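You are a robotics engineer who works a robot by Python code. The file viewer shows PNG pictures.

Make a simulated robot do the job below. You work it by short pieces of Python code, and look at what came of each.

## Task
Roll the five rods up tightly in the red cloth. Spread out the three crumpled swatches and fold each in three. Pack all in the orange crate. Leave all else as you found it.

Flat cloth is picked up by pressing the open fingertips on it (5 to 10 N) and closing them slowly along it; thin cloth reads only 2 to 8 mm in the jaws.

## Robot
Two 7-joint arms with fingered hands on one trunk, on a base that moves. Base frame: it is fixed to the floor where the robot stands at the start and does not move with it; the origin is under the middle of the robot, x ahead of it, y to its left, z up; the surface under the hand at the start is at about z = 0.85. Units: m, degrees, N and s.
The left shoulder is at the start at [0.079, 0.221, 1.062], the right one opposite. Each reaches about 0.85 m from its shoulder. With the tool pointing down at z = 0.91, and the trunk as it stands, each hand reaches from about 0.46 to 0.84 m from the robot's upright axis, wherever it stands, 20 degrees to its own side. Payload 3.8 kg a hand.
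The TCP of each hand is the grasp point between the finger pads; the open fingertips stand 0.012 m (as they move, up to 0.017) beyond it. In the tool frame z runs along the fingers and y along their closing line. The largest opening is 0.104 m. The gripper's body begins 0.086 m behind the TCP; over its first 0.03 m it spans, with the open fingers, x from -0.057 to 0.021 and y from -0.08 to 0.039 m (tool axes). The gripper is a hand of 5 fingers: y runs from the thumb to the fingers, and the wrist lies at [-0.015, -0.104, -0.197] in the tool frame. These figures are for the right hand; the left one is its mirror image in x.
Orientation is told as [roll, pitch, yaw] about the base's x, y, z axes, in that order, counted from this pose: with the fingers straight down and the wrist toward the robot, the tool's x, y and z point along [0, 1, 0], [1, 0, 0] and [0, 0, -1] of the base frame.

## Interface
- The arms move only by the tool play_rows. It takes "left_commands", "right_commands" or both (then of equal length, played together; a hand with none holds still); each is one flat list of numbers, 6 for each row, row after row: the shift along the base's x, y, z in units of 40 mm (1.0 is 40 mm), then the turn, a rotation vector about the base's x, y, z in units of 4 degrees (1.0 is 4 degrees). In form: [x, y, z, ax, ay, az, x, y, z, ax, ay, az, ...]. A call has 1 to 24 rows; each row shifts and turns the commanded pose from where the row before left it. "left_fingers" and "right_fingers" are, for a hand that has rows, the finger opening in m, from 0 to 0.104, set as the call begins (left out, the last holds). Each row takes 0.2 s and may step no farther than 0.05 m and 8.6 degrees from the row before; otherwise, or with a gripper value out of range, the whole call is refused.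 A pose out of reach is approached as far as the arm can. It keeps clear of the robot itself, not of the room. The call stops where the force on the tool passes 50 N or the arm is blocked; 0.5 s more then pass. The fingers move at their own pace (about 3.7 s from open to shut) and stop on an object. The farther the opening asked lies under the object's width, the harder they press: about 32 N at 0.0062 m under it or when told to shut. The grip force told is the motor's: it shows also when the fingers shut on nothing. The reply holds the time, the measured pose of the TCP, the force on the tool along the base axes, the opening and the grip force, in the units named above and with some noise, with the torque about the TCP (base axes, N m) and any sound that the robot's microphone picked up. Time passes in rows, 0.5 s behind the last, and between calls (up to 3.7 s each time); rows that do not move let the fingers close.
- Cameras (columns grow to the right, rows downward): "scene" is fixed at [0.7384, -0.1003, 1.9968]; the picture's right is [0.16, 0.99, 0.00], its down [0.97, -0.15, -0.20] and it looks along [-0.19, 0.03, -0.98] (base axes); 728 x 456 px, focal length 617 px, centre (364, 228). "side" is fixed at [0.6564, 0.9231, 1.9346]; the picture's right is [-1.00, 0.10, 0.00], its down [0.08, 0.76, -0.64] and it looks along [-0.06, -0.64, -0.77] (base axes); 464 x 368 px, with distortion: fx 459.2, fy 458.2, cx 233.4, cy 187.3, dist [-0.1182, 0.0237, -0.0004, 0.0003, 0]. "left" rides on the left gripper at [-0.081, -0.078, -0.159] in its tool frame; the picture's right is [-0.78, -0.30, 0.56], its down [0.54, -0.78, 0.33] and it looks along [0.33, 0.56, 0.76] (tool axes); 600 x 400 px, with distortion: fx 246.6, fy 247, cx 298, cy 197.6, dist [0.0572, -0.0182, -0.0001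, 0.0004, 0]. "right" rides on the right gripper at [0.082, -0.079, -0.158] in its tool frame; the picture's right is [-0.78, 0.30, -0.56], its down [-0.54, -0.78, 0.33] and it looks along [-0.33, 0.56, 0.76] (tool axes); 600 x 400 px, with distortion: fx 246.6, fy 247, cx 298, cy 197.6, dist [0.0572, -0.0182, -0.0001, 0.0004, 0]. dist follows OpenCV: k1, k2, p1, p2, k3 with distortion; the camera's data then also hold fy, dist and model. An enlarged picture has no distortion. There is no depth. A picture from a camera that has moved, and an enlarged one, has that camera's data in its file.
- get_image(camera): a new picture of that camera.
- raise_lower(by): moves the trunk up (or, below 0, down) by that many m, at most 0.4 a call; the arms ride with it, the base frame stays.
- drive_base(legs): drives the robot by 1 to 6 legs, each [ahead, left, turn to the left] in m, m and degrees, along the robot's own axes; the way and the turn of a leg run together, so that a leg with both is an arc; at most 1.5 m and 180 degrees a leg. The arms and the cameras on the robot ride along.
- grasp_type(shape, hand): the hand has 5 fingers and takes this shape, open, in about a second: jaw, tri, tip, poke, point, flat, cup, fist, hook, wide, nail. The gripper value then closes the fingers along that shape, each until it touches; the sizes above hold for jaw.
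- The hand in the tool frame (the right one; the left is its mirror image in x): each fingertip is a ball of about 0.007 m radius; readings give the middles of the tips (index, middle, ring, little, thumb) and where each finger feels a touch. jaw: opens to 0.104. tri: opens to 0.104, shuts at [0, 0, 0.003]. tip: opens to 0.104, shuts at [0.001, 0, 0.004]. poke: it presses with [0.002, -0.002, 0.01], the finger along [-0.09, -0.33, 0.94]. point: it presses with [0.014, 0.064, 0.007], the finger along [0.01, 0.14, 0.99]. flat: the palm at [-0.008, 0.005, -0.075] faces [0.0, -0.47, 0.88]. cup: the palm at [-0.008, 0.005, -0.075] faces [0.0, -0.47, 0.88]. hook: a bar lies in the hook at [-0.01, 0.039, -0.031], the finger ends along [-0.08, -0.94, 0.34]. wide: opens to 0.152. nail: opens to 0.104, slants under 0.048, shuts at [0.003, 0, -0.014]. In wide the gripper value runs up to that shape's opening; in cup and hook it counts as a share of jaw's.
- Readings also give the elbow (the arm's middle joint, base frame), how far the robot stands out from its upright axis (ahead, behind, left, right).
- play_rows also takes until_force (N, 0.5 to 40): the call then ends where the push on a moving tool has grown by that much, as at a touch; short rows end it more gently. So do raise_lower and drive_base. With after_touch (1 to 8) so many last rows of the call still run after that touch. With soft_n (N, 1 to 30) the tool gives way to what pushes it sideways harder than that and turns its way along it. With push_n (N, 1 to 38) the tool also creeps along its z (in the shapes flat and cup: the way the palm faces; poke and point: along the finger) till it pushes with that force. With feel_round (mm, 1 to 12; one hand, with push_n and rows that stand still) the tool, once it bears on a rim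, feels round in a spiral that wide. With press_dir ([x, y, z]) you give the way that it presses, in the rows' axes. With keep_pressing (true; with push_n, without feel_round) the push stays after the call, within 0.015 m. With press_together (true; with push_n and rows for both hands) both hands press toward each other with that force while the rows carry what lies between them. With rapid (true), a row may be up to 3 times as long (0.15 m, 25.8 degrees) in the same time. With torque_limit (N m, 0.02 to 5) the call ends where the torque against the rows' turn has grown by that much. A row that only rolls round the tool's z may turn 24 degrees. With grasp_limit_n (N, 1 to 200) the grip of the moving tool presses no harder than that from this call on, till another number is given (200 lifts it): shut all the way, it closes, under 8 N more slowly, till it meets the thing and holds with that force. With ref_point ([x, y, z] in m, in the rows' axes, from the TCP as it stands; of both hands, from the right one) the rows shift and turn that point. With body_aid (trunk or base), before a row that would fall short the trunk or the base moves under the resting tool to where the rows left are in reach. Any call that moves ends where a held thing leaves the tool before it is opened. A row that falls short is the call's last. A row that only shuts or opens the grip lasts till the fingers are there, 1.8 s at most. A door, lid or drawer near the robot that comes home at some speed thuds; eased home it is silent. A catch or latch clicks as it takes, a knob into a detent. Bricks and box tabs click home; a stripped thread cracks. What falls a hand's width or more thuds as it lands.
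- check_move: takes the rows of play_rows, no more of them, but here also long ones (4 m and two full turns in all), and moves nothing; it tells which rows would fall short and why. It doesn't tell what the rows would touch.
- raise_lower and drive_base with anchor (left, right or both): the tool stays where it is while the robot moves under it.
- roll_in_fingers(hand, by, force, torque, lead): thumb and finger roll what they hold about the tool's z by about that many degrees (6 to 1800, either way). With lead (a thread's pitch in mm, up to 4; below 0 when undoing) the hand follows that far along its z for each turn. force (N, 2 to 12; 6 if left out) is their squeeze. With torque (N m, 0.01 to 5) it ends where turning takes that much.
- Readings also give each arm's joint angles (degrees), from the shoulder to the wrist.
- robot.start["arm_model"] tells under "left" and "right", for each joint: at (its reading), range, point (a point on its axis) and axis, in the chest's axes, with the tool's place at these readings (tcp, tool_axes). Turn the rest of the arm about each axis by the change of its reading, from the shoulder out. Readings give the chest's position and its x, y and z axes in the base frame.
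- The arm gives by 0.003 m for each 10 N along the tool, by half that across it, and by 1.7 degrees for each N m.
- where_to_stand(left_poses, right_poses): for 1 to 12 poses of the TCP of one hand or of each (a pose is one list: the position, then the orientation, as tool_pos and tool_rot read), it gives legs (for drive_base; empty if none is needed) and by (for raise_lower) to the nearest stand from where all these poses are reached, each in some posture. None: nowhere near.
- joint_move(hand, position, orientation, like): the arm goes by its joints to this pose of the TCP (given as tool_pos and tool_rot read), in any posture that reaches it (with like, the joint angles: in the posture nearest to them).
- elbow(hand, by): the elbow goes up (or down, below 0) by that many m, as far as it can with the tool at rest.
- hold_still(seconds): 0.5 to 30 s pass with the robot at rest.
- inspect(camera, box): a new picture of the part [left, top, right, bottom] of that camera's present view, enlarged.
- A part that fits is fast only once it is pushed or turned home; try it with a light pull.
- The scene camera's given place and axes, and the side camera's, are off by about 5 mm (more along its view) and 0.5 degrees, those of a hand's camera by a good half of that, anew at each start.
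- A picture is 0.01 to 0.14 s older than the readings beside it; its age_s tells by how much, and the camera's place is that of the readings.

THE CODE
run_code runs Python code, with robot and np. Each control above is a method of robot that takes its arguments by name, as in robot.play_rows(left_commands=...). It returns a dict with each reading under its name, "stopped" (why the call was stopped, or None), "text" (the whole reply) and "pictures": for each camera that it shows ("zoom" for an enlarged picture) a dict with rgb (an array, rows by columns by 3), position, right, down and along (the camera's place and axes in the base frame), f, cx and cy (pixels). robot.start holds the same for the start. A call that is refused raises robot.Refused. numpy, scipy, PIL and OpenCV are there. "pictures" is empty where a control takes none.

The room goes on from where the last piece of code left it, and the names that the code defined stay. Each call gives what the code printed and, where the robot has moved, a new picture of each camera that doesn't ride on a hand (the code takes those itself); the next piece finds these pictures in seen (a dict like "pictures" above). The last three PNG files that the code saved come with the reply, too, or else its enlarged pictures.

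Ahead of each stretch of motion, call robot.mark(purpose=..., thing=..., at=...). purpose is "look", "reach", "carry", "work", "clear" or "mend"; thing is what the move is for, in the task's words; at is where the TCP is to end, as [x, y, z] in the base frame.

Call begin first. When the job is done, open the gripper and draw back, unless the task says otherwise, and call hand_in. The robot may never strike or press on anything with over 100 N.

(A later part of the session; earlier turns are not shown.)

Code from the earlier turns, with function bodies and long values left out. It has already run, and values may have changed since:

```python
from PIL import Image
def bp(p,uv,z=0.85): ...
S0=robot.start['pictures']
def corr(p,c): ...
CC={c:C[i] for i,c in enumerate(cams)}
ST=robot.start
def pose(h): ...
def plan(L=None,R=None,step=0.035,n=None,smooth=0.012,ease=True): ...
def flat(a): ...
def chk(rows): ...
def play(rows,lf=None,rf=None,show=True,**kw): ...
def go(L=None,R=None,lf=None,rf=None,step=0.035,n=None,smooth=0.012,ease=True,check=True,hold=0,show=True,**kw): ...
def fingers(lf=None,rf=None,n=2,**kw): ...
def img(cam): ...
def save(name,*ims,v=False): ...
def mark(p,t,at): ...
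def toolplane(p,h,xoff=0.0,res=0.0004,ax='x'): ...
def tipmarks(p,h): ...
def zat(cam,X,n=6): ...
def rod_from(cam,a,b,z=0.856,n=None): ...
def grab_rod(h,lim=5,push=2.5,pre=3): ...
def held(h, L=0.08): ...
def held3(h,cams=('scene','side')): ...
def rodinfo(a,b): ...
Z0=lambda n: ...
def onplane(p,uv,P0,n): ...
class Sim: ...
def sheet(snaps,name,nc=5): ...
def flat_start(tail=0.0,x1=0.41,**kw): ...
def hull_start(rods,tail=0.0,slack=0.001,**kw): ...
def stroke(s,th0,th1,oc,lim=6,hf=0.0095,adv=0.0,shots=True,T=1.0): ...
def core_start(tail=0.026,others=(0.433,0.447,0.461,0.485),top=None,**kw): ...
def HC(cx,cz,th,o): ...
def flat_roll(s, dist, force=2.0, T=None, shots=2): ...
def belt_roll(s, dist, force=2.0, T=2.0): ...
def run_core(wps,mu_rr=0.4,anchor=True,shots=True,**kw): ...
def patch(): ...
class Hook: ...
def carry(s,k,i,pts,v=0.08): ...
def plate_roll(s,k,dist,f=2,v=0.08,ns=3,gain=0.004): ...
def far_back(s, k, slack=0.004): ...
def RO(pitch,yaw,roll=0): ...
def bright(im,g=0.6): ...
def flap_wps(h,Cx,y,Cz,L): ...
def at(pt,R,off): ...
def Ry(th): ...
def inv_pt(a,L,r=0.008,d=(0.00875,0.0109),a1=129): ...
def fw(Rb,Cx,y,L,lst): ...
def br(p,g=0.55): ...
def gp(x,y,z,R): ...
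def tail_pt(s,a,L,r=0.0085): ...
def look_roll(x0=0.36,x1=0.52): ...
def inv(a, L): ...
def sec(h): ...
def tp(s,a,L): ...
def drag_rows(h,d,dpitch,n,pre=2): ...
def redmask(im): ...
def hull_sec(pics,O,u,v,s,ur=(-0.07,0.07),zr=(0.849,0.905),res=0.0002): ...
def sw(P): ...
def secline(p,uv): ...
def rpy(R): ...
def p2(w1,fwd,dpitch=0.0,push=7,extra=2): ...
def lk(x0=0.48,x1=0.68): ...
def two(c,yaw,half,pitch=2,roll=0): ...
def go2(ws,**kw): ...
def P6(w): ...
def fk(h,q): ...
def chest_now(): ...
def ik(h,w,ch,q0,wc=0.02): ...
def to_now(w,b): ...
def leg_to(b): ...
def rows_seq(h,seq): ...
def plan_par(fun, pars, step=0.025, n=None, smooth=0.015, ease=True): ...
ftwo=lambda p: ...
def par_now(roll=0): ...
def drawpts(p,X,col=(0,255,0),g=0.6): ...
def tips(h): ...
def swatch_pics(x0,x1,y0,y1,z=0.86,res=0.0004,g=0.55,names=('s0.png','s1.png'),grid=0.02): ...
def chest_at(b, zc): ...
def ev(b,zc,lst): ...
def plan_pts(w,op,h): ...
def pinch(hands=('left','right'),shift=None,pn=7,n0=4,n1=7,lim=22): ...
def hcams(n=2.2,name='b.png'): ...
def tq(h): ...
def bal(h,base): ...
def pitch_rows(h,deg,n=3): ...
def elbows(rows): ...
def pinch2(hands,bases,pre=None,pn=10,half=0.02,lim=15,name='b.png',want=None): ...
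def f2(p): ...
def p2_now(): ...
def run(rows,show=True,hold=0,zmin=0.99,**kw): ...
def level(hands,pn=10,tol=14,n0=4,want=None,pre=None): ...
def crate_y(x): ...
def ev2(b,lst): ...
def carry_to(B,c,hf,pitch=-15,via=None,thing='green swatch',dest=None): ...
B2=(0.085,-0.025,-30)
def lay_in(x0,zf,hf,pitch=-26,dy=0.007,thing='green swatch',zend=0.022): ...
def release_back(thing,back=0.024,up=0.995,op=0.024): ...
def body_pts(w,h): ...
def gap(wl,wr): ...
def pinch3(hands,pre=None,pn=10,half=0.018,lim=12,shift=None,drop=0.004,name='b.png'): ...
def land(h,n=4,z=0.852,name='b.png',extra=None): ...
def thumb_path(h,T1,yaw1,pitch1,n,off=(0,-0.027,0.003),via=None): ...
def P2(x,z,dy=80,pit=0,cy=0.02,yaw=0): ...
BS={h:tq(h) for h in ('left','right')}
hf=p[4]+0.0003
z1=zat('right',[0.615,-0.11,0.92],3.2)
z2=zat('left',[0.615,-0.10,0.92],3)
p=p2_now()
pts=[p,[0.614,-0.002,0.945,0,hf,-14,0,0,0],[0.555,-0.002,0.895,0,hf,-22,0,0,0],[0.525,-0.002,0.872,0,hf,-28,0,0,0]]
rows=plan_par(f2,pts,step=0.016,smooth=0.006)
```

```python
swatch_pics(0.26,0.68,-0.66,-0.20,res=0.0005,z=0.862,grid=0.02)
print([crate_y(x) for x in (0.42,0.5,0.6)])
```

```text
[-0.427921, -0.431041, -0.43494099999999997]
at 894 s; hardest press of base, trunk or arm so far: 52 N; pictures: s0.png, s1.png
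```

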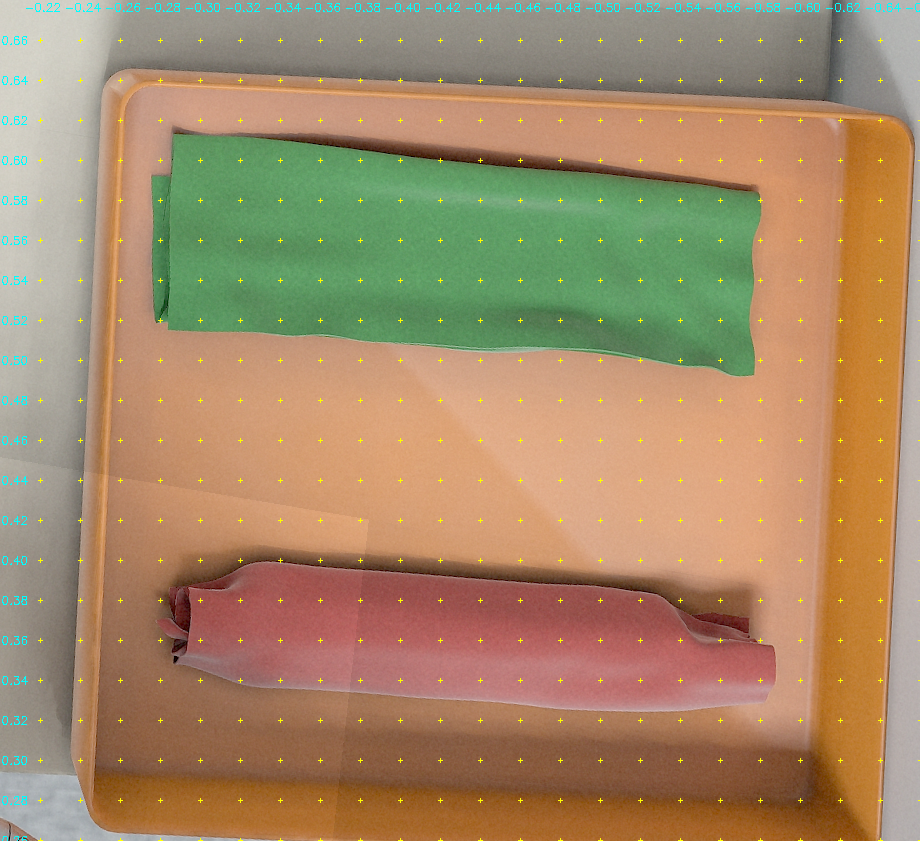

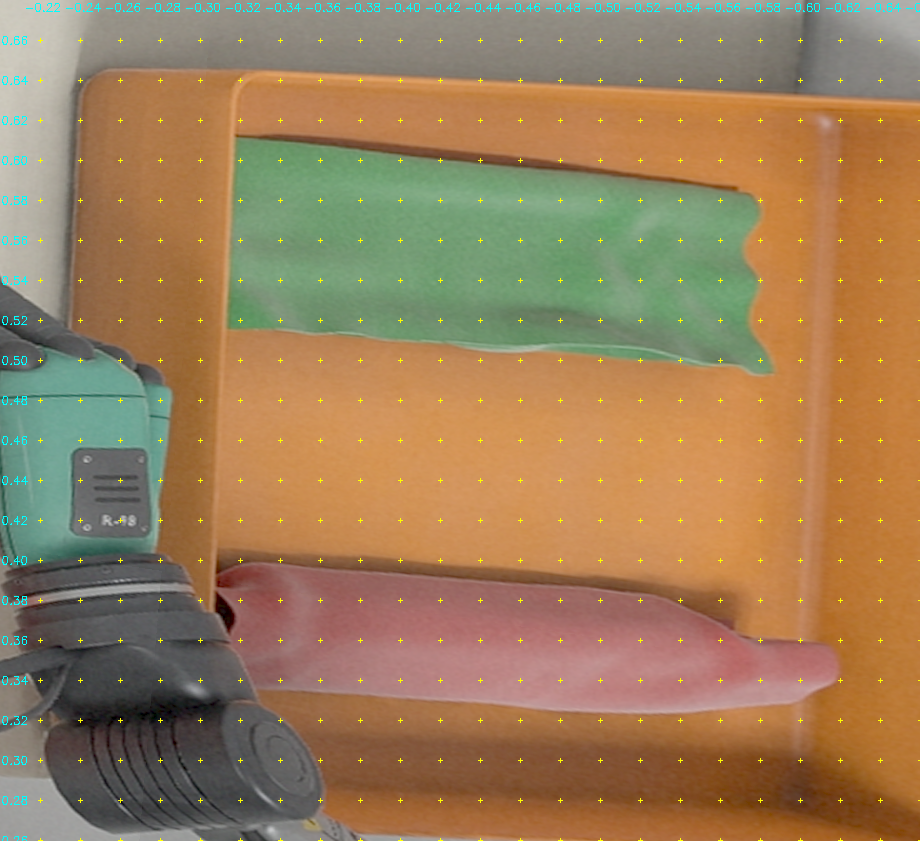

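```python
B=B2; c=[0.54,-0.39,1.04]
wf=f2(list(c)+[-2.4,hf,-15,0,0,0]); wn=(to_now(wf[0],B),to_now(wf[1],B)); print(wn[0][0],wn[1][0])
r=carry_to(B2,c,hf,via=[[0.565,-0.005,0.94,0,hf,-20,0,0,0],[0.60,-0.03,1.03,8,hf,-16,0,0,0]],thing='blue swatch',dest=[0.43,-0.54,0.875])
hcams(1.0)
```

```text
[0.611  0.0109 1.04  ] [ 0.7202 -0.1989  1.04  ]
[ 0.666 -0.094  1.04 ] 27.5
left elbow end [0.3  0.19 1.04] min z 1.01 min y 0.19 [  38   -2  -45   99  -26 -106   59]
right elbow end [ 0.3  -0.4   1.12] min z 1.04 min y -0.42 [ 48  40 -35  88  56 -56  -1]
t=897.3 stopped=None base [0.0892, -0.0044, -0.1]
  l [0.6113, 0.0115, 1.0401] [0.1, -15.0, 27.5] F [-0.2, 0.3, -0.3] open 0.0087 grip 11.5 elb [0.3  0.19 1.04]
  r [0.7205, -0.1993, 1.0408] [0.1, -15.4, 27.3] F [-1.2, -0.4, 0.8] open 0.005 grip 12.2 elb [ 0.3  -0.4   1.12]
  > left joints allow a turn about the tool's z of: [250.0, -30.0]
  > right joints allow a turn about the tool's z of: [150.0, -80.0]
  > hardest press of base, trunk or arm so far: 52 N
  > stops so far: 1
t=899.3 stopped=None base [0.083, -0.022, -29.4]
  l [0.5477, -0.2656, 1.0399] [0.1, -15.0, -1.8] F [0.1, 0.6, -0.1] open 0.0085 grip 11.8 elb [0.36 0.04 1.04]
  r [0.5397, -0.503, 1.0399] [0.1, -15.4, -2.1] F [-0.5, 0.5, 0.8] open 0.005 grip 11.8 elb [ 0.07 -0.47  1.12]
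  > hardest press of base, trunk or arm so far: 52 N
  > stops so far: 1
at 900 s; hardest press of base, trunk or arm so far: 52 N; pictures: scene, side, b.png
```

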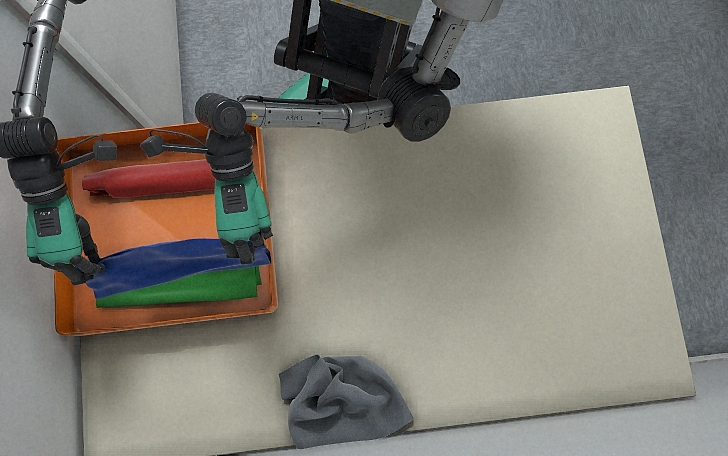

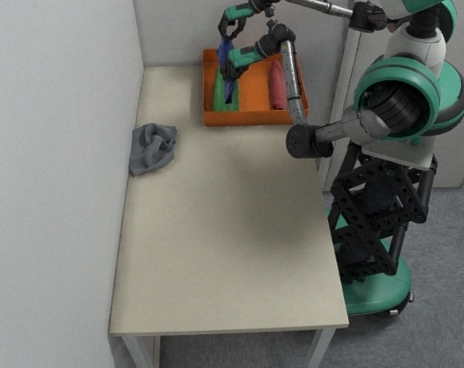

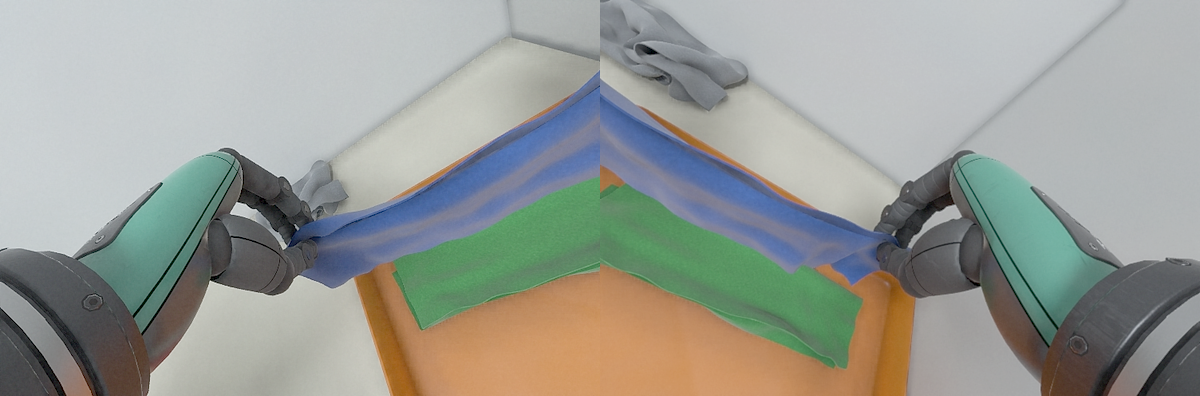

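```python
r=lay_in(0.511,0.853,hf,pitch=-21,thing='blue swatch',zend=0.023,dy=0.003)
hcams(1.3)
swatch_pics(0.30,0.68,-0.66,-0.22,res=0.0006,z=0.86,grid=0.02)
```

```text
left elbow end [0.29 0.04 1.01] min z 1.01 min y 0.02 [ 25  -8 -65  82 -41 -97  85]
right elbow end [-0.06 -0.46  1.1 ] min z 1.10 min y -0.48 [ 17  56 -31  91  76 -22 -23]
t=903.6 stopped=None base [0.083, -0.0221, -29.3]
  l [0.426, -0.3068, 0.8758] [0.3, -20.9, -2.4] F [-0.1, 1.1, 0.1] open 0.0085 grip 11.7 elb [0.36 0.03 1.05]
  r [0.4156, -0.5434, 0.8759] [-0.1, -20.7, -2.5] F [-0.9, 0.2, 0.7] open 0.005 grip 12.5 elb [-0.06 -0.46  1.1 ]
  > left joints allow a turn about the tool's z of: [220.0, -30.0]
  > right joints allow a turn about the tool's z of: [0.0, 0.0]
  > hardest press of base, trunk or arm so far: 52 N
  > stops so far: 1
at 904 s; hardest press of base, trunk or arm so far: 52 N; pictures: scene, side, b.png, s0.png, s1.png
```

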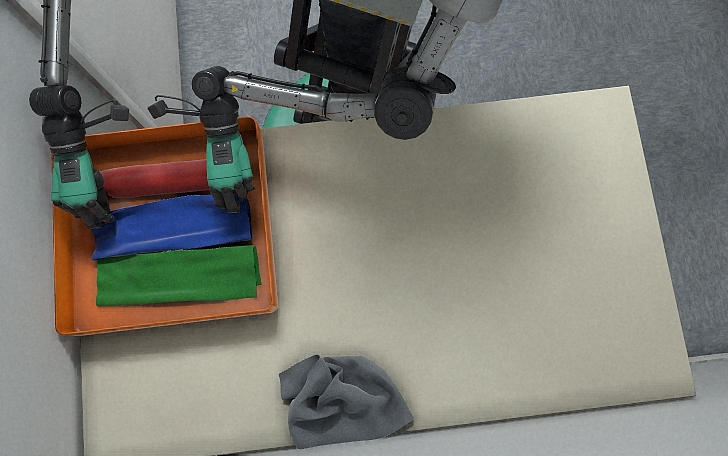

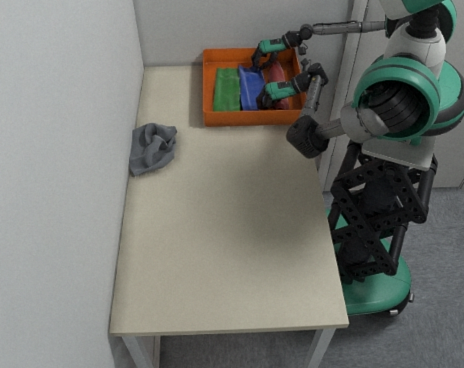

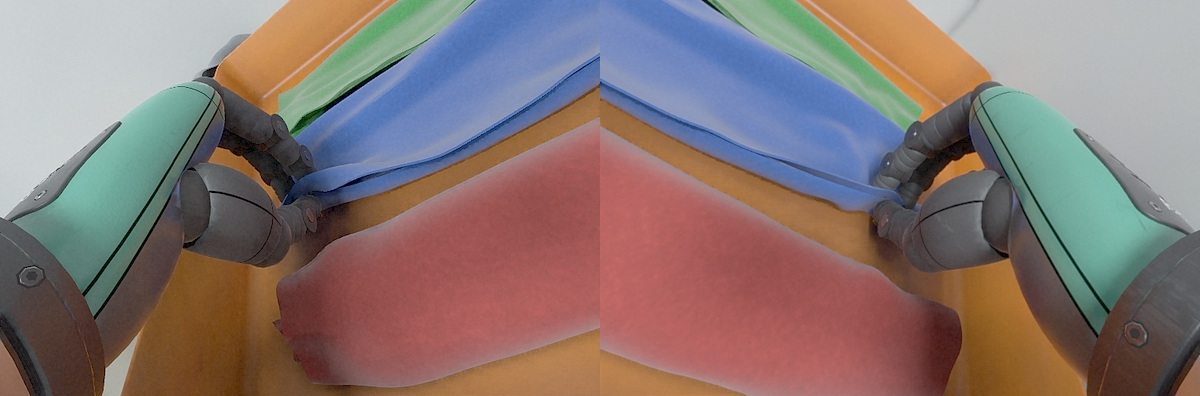

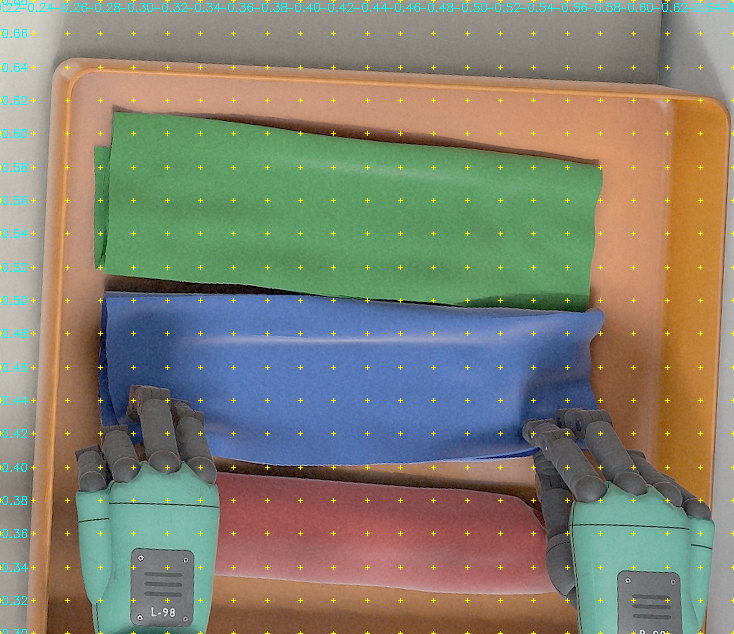

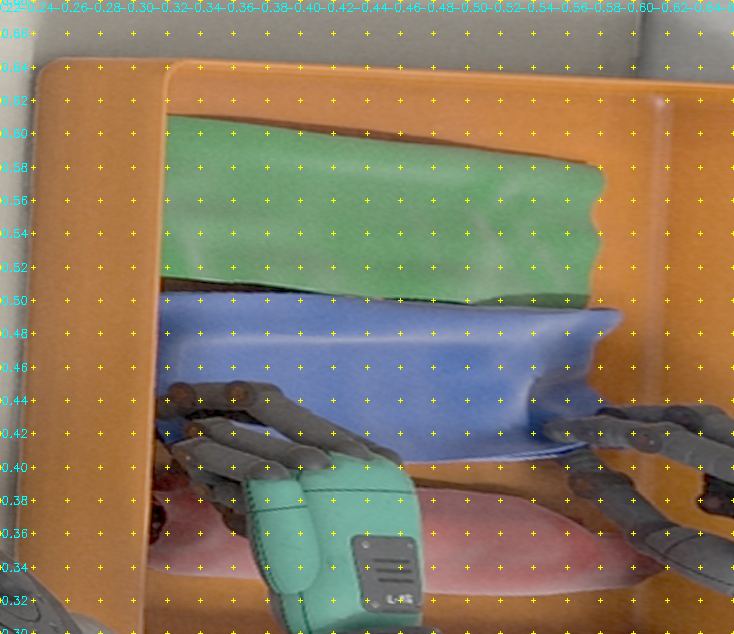

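```python
p=p2_now(); q=p.copy(); q[0]-=0.014; q[1]+=0.001; q[2]+=0.005; q[5]=-19
a=plan_par(f2,[p,q],n=4,ease=False); a={h:np.vstack([np.zeros((1,6)),v]) for h,v in a.items()}
mark('clear','blue swatch',f2(q)[1][0]+[0,0,0.1])
run(a,lf=0.02,rf=0.02,show=False,zmin=0.97)
p=p2_now(); q=p.copy(); q[2]+=0.05; q[5]=-16; s=q.copy(); s[2]=0.995; s[0]+=0.07; s[1]+=0.05; s[5]=-10
r=run(plan_par(f2,[p,q,s],step=0.022,smooth=0.012),zmin=0.97)
swatch_pics(0.30,0.68,-0.66,-0.22,res=0.0006,z=0.86,grid=0.02); hcams(1.2)
```

```text
left elbow end [0.36 0.03 1.05] min z 1.05 min y 0.03 [  43   -3  -84   84  -15 -107  100]
right elbow end [-0.07 -0.47  1.11] min z 1.11 min y -0.47 [ 14  59 -30  94  75 -24 -20]
left elbow end [0.39 0.07 1.05] min z 1.05 min y 0.03 [  41    6  -59  105  -12 -113   76]
right elbow end [ 0.01 -0.48  1.11] min z 1.11 min y -0.48 [ 37  50 -34 100  57 -56   3]
t=908.3 stopped=None base [0.083, -0.0221, -29.4]
  l [0.4826, -0.2562, 0.9958] [-0.4, -10.1, -2.5] F [-0.3, 0.4, 0.1] open 0.0204 grip 0.1 elb [0.44 0.07 1.1 ]
  r [0.4728, -0.4919, 0.995] [0.2, -9.7, -2.4] F [-0.8, 0.1, 0.0] open 0.0203 grip 0.1 elb [ 0.01 -0.48  1.12]
  > left joints allow a turn about the tool's z of: [260.0, 0.0]
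  > right joints allow a turn about the tool's z of: [100.0, -160.0]
  > hardest press of base, trunk or arm so far: 52 N
  > stops so far: 1
at 908 s; hardest press of base, trunk or arm so far: 52 N; pictures: scene, side, s0.png, s1.png, b.png
```

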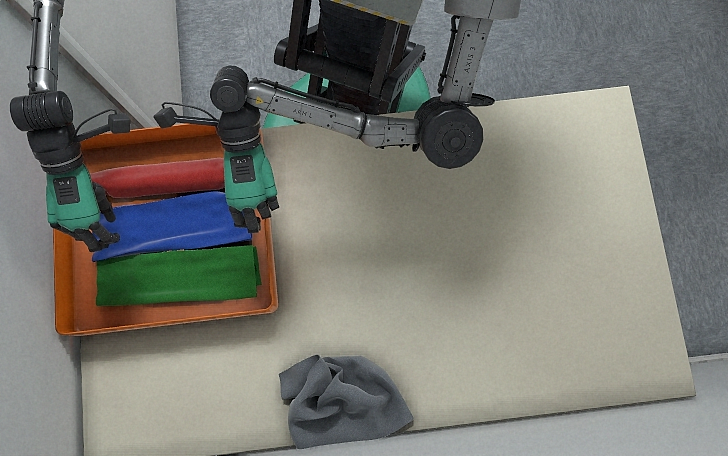

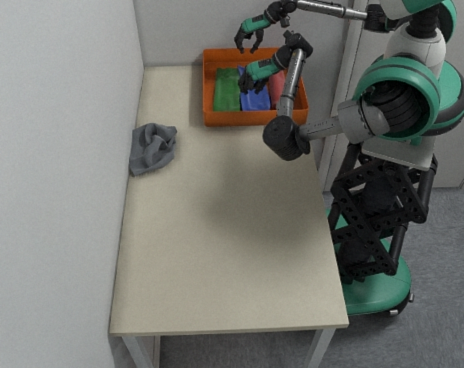

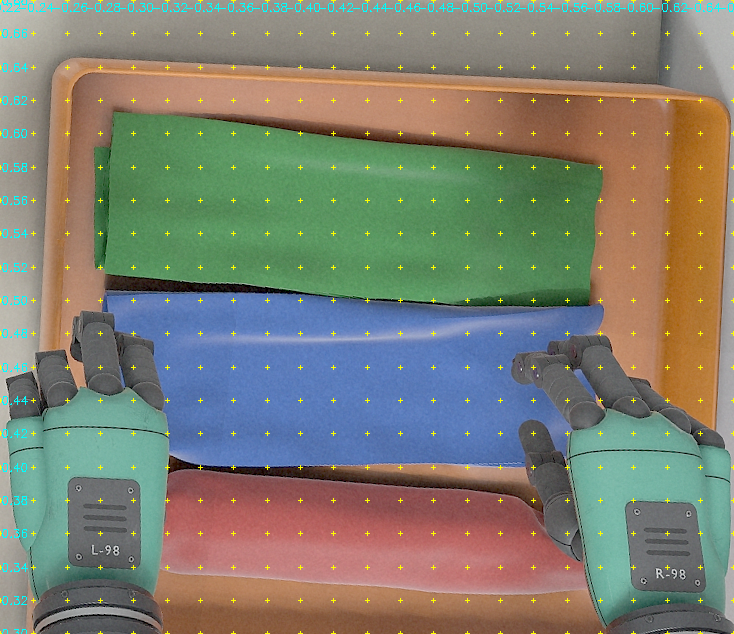

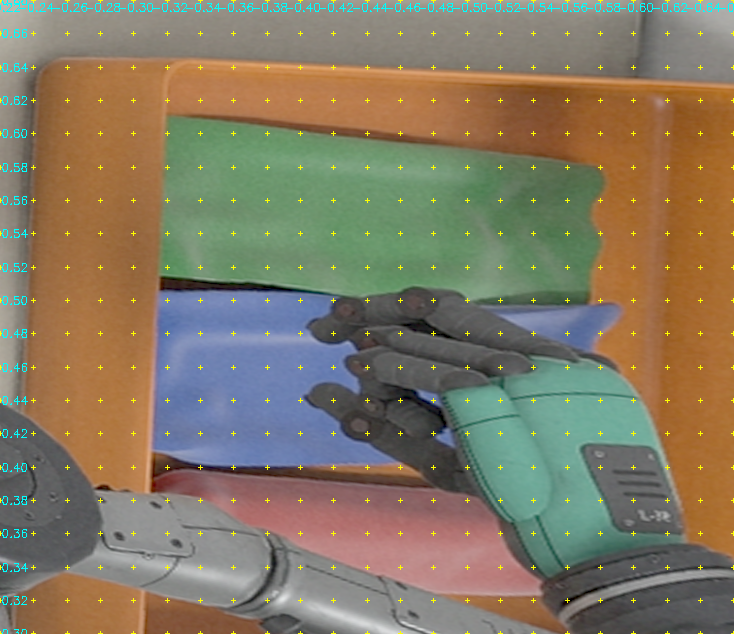

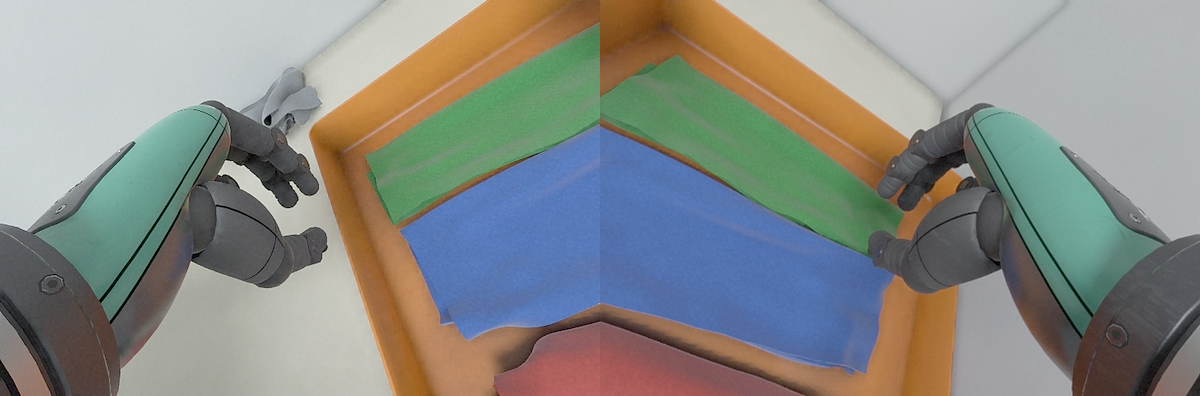

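```python
print(ST['robot x, y, heading'],pose('left')[0],pose('right')[0],ST['left_opening'],ST['right_opening'])
swatch_pics(0.71,0.92,-0.30,-0.02,res=0.0003,z=0.86,g=0.8,grid=0.02)
save('c.png',br(zat('right',[0.81,-0.17,0.87],4)['rgb'],0.9),br(zat('left',[0.81,-0.17,0.87],4)['rgb'],0.9))
```

```text
[0.083, -0.0221, -29.4] [ 0.4826 -0.2562  0.9958] [ 0.4728 -0.4919  0.995 ] 0.0204 0.0203
at 908 s; hardest press of base, trunk or arm so far: 52 N; pictures: s0.png, s1.png, c.png
```

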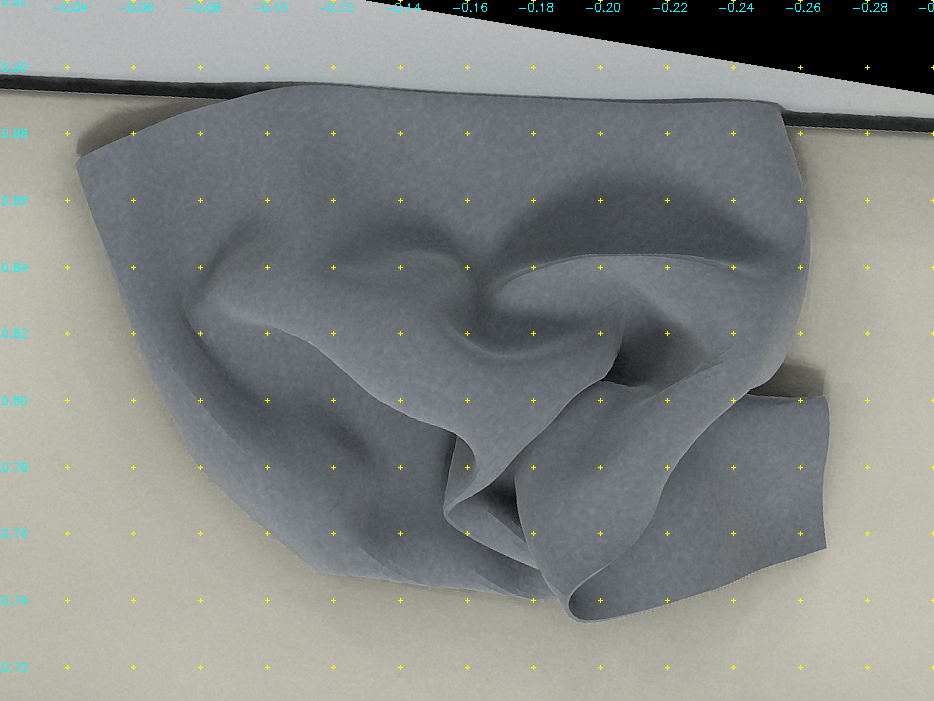

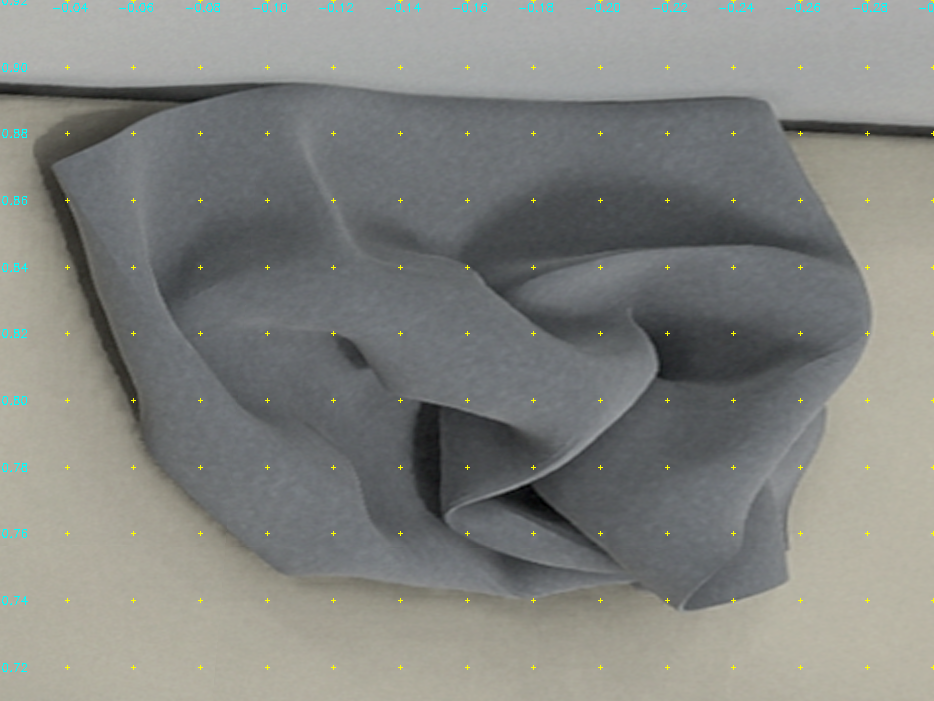

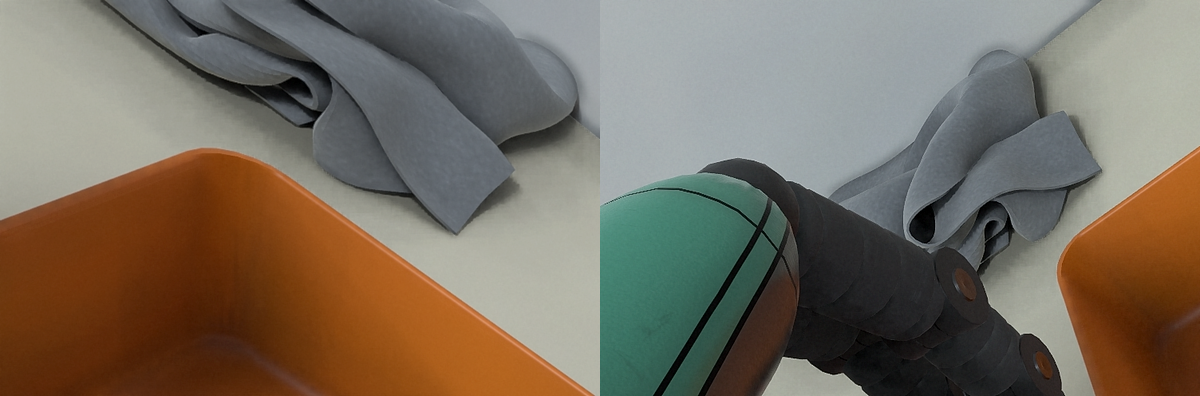

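```python
def big(z,k=2,g=0.85): return np.array(Image.fromarray(br(z['rgb'],g)).resize((z['rgb'].shape[1]*k,z['rgb'].shape[0]*k),Image.LANCZOS))
gr=zat('right',[0.775,-0.22,0.87],6); gr2=zat('right',[0.80,-0.12,0.88],5); gl=zat('left',[0.79,-0.23,0.87],6)
save('a.png',big(gr)); save('b.png',big(gr2)); save('c.png',big(gl))
```

```text
at 908 s; hardest press of base, trunk or arm so far: 52 N; pictures: a.png, b.png, c.png
```

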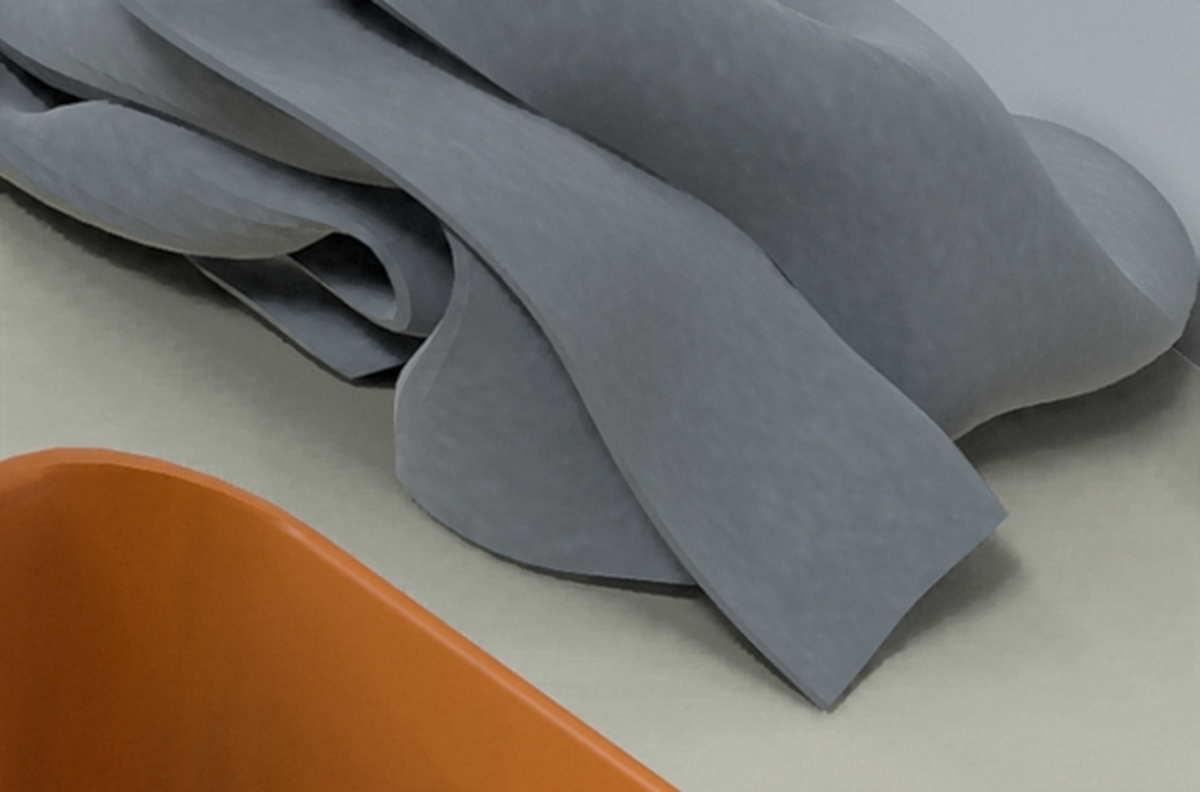

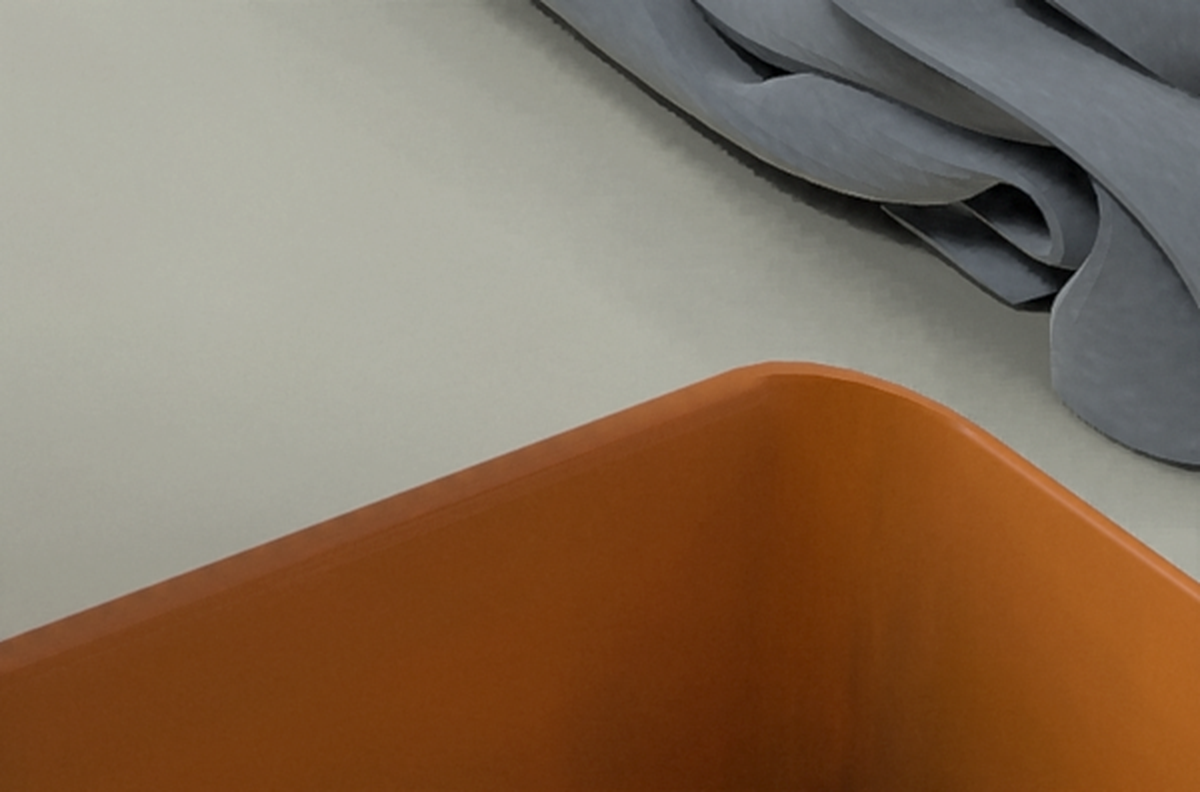

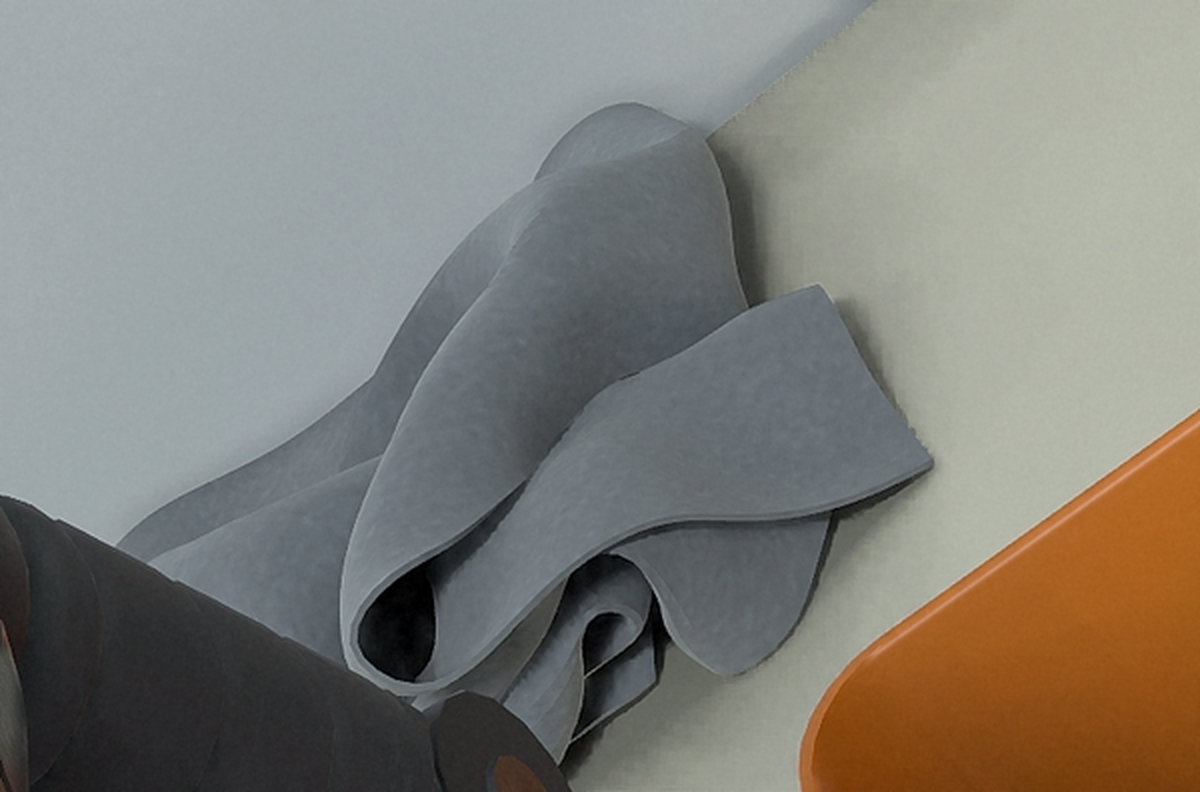

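```python
OF1=(0,-0.013,0.003)
P,R=pose('left')
Rn=RO(-24,-22); w=at((0.843,-0.070,0.882),Rn,OF1); print(w[0])
W=[(np.array([0.66,-0.16,0.985]),RO(-16,-12)),(w[0]+[-0.03,0,0.035],RO(-22,-20)),w]
rows=plan(W,None,step=0.035); print(len(rows['left']),chk(rows)); elbows(rows)
W2=W+[at((0.843,-0.070,0.858),Rn,OF1),at((0.825,0.0,0.858),RO(-22,-20),OF1),at((0.72,0.035,0.858),RO(-16,-25),OF1),at((0.52,-0.03,0.858),RO(-10,-65),OF1)]
rows2=plan(W2,None,step=0.045); print(len(rows2['left']),chk(rows2)); elbows(rows2)
# back wall position
sc=corr(S0['scene'],CC['scene']); print([np.round(bp(img('scene'),uv,0.849),3) for uv in [(450,422),(600,406)]])
```

```text
[ 0.8529 -0.074   0.89  ]
15 every row is in reach
left elbow end [0.47 0.22 1.13] min z 1.10 min y 0.13 [ 53  42 -66  64  10 -28  67]
22 every row is in reach
left elbow end [0.41 0.37 1.2 ] min z 1.11 min y 0.15 [ 45  77 -83 121  24 -21  44]
[array([0.889, 0.021, 0.849]), array([0.906, 0.29 , 0.849])]
at 908 s; hardest press of base, trunk or arm so far: 52 N; pictures: scene, side
```

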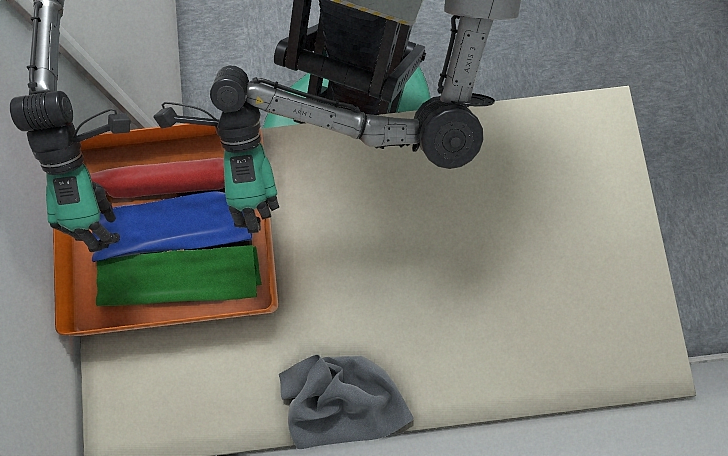

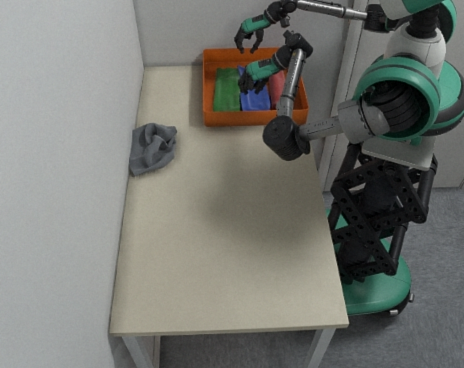

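```python
mark('reach','grey swatch',w[0])
r=run(rows,lf=0.013,hold=2)
BS['left']=tq('left')
zz,i1=land('left',2.2,name=None,z=0.856); save('b.png',i1,br(zat('left',[0.82,-0.15,0.87],1.6)['rgb'],0.9))
swatch_pics(0.71,0.92,-0.22,0.06,res=0.0004,z=0.86,g=0.8,grid=0.02)
```

```text
left elbow end [0.47 0.22 1.13] min z 1.10 min y 0.13 [ 53  42 -66  64  10 -28  67]
t=911.9 stopped=None base [0.0829, -0.022, -29.3]
  l [0.8522, -0.0734, 0.8896] [0.0, -23.7, -21.8] F [0.4, 0.6, 0.4] open 0.0145 grip 0.1 elb [0.46 0.22 1.13]
  r [0.4725, -0.4925, 0.9954] [0.1, -9.7, -2.4] F [-0.7, 0.0, 0.5] open 0.0203 grip 0.1 elb [ 0.01 -0.48  1.12]
  > left_mean force: [0.59, 0.87, 0.44]
  > right_mean force: [-0.6, -0.04, 0.47]
  > left joints allow a turn about the tool's z of: [20.0, -80.0]
  > hardest press of base, trunk or arm so far: 52 N
  > stops so far: 1
[[ 0.8621 -0.0865  0.8917]
 [ 0.8689 -0.0706  0.8916]
 [ 0.841  -0.069   0.8817]]
at 912 s; hardest press of base, trunk or arm so far: 52 N; pictures: scene, side, b.png, s0.png, s1.png
```

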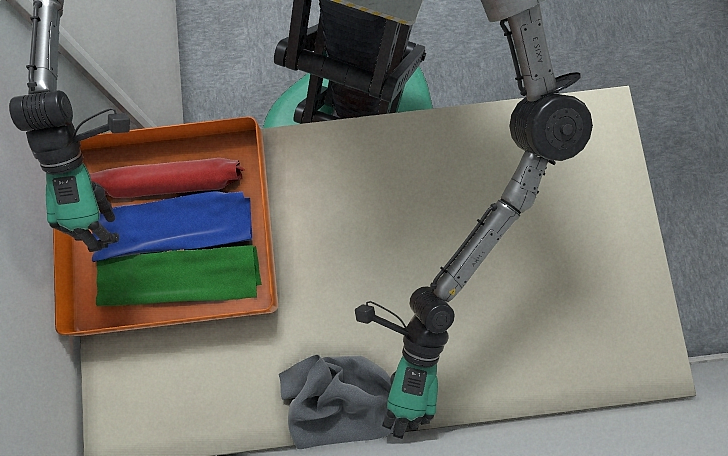

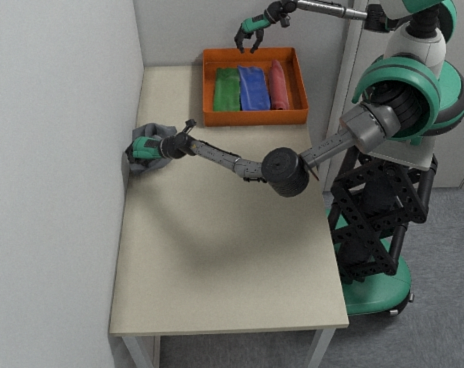

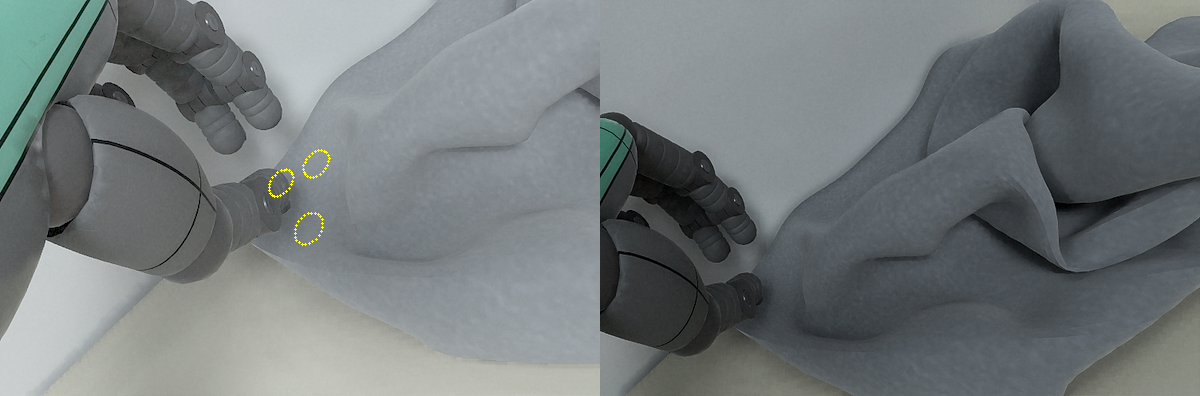

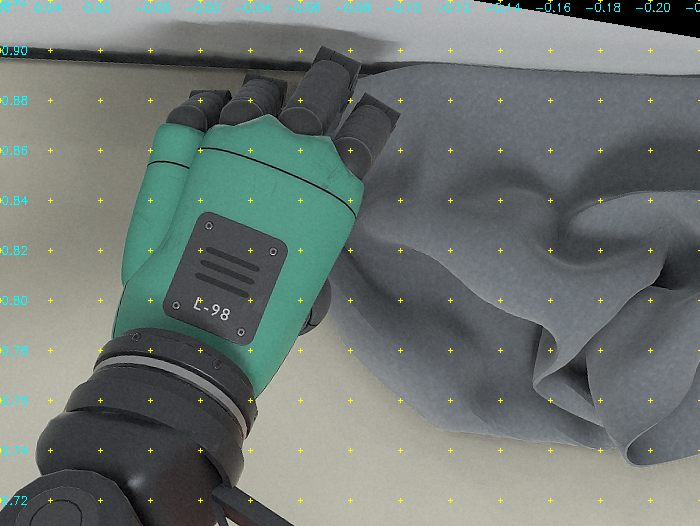

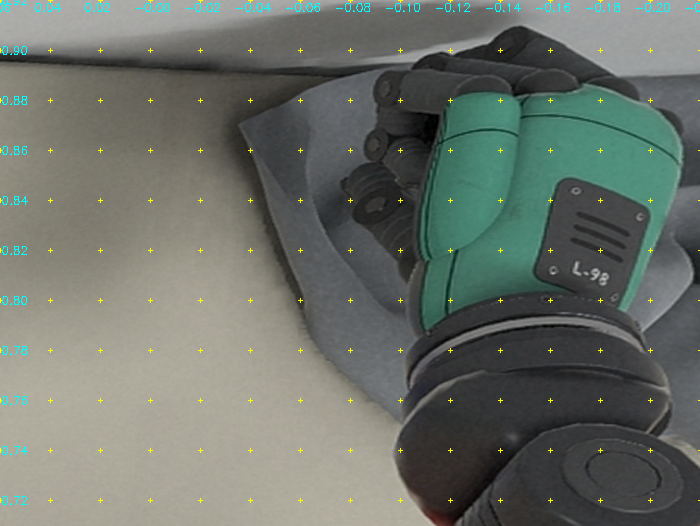

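```python
P,R=pose('left')
mark('reach','grey swatch',P+[-0.003,0,-0.022])
r=play(plan([(P+[-0.003,0.001,-0.017],R)],None,n=3,ease=False),until_force=4,show=False)
r=play({'left':np.zeros((5,6))},push_n=4,press_dir=[0,0,-1],keep_pressing=True)
zz,i1=land('left',2.2,name=None,z=0.856); save('b.png',i1)
```

```text
t=914.3 stopped=None base [0.083, -0.0221, -29.3]
  l [0.8495, -0.0722, 0.8655] [-0.1, -23.8, -21.8] F [0.4, 0.8, 0.8] open 0.0147 grip 0.0 elb [0.46 0.21 1.11]
  r [0.4724, -0.4925, 0.9954] [0.2, -9.7, -2.4] F [-0.7, 0.0, 0.5] open 0.0203 grip 0.1 elb [ 0.01 -0.48  1.12]
  > left_mean force: [0.25, 0.82, 0.33]
  > left_still pressing with: 4
  > right_mean force: [-0.59, -0.04, 0.43]
  > left joints allow a turn about the tool's z of: [20.0, -80.0]
  > hardest press of base, trunk or arm so far: 52 N
  > stops so far: 1
[[ 0.8594 -0.0853  0.8677]
 [ 0.8662 -0.0694  0.8675]
 [ 0.8383 -0.0678  0.8576]]
at 914 s; hardest press of base, trunk or arm so far: 52 N; pictures: scene, side, b.png
```

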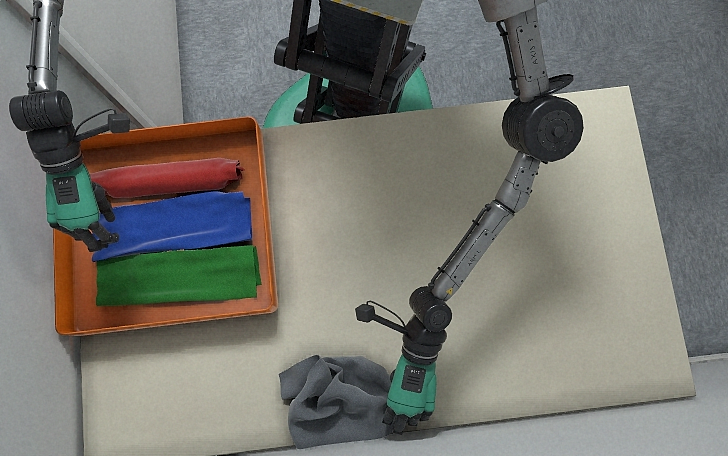

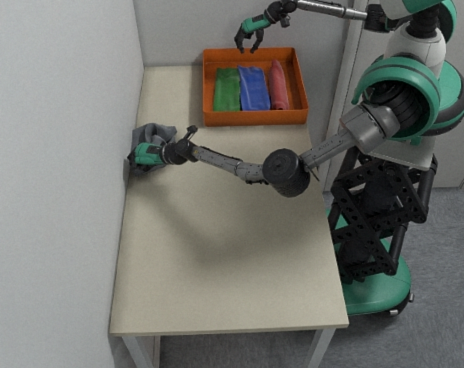

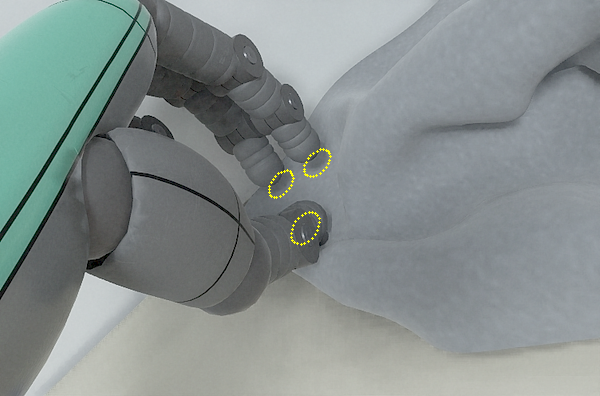

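```python
r=play({'left':np.zeros((3,6))},push_n=5,press_dir=[0,0,-1],keep_pressing=True,show=False); print(ST['left_force'],ST['left_tool_pos'])
assert ST['left_force'][2]>2.5
P,R=pose('left'); T=P+R@np.array(OF1); z=T[2]
W=[at((0.822,0.0,z),RO(-22,-20),OF1),at((0.75,0.05,z),RO(-18,-24),OF1),at((0.66,0.045,z),RO(-15,-38),OF1)]
rows=plan(W,None,step=0.02,smooth=0.02)
mark('carry','grey swatch',W[-1][0])
r=run(rows,push_n=5,press_dir=[0,0,-1],keep_pressing=True)
swatch_pics(0.58,0.92,-0.26,0.14,res=0.0005,z=0.86,g=0.8,grid=0.02); save('b.png',br(img('left')['rgb'],0.9),br(zat('right',[0.75,-0.05,0.87],2.5)['rgb'],0.9))
```

```text
[0.4, 0.9, 4.9] [0.849, -0.0724, 0.8651]
left elbow end [0.4  0.38 1.2 ] min z 1.12 min y 0.25 [ 33  78 -66 106   9 -21  72]
t=918.9 stopped=None base [0.083, -0.0221, -29.4]
  l [0.6693, 0.0369, 0.8595] [0.0, -15.0, -37.9] F [0.5, 0.0, 2.3] open 0.0083 grip 2.2 elb [0.4  0.38 1.19]
  r [0.4723, -0.4926, 0.9957] [0.1, -9.7, -2.4] F [-0.4, -0.2, 0.3] open 0.0203 grip 0.0 elb [ 0.01 -0.48  1.12]
  > left_still pressing with: 5
  > left joints allow a turn about the tool's z of: [10.0, -160.0]
  > hardest press of base, trunk or arm so far: 52 N
  > stops so far: 1
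at 919 s; hardest press of base, trunk or arm so far: 52 N; pictures: scene, side, s0.png, s1.png, b.png
```

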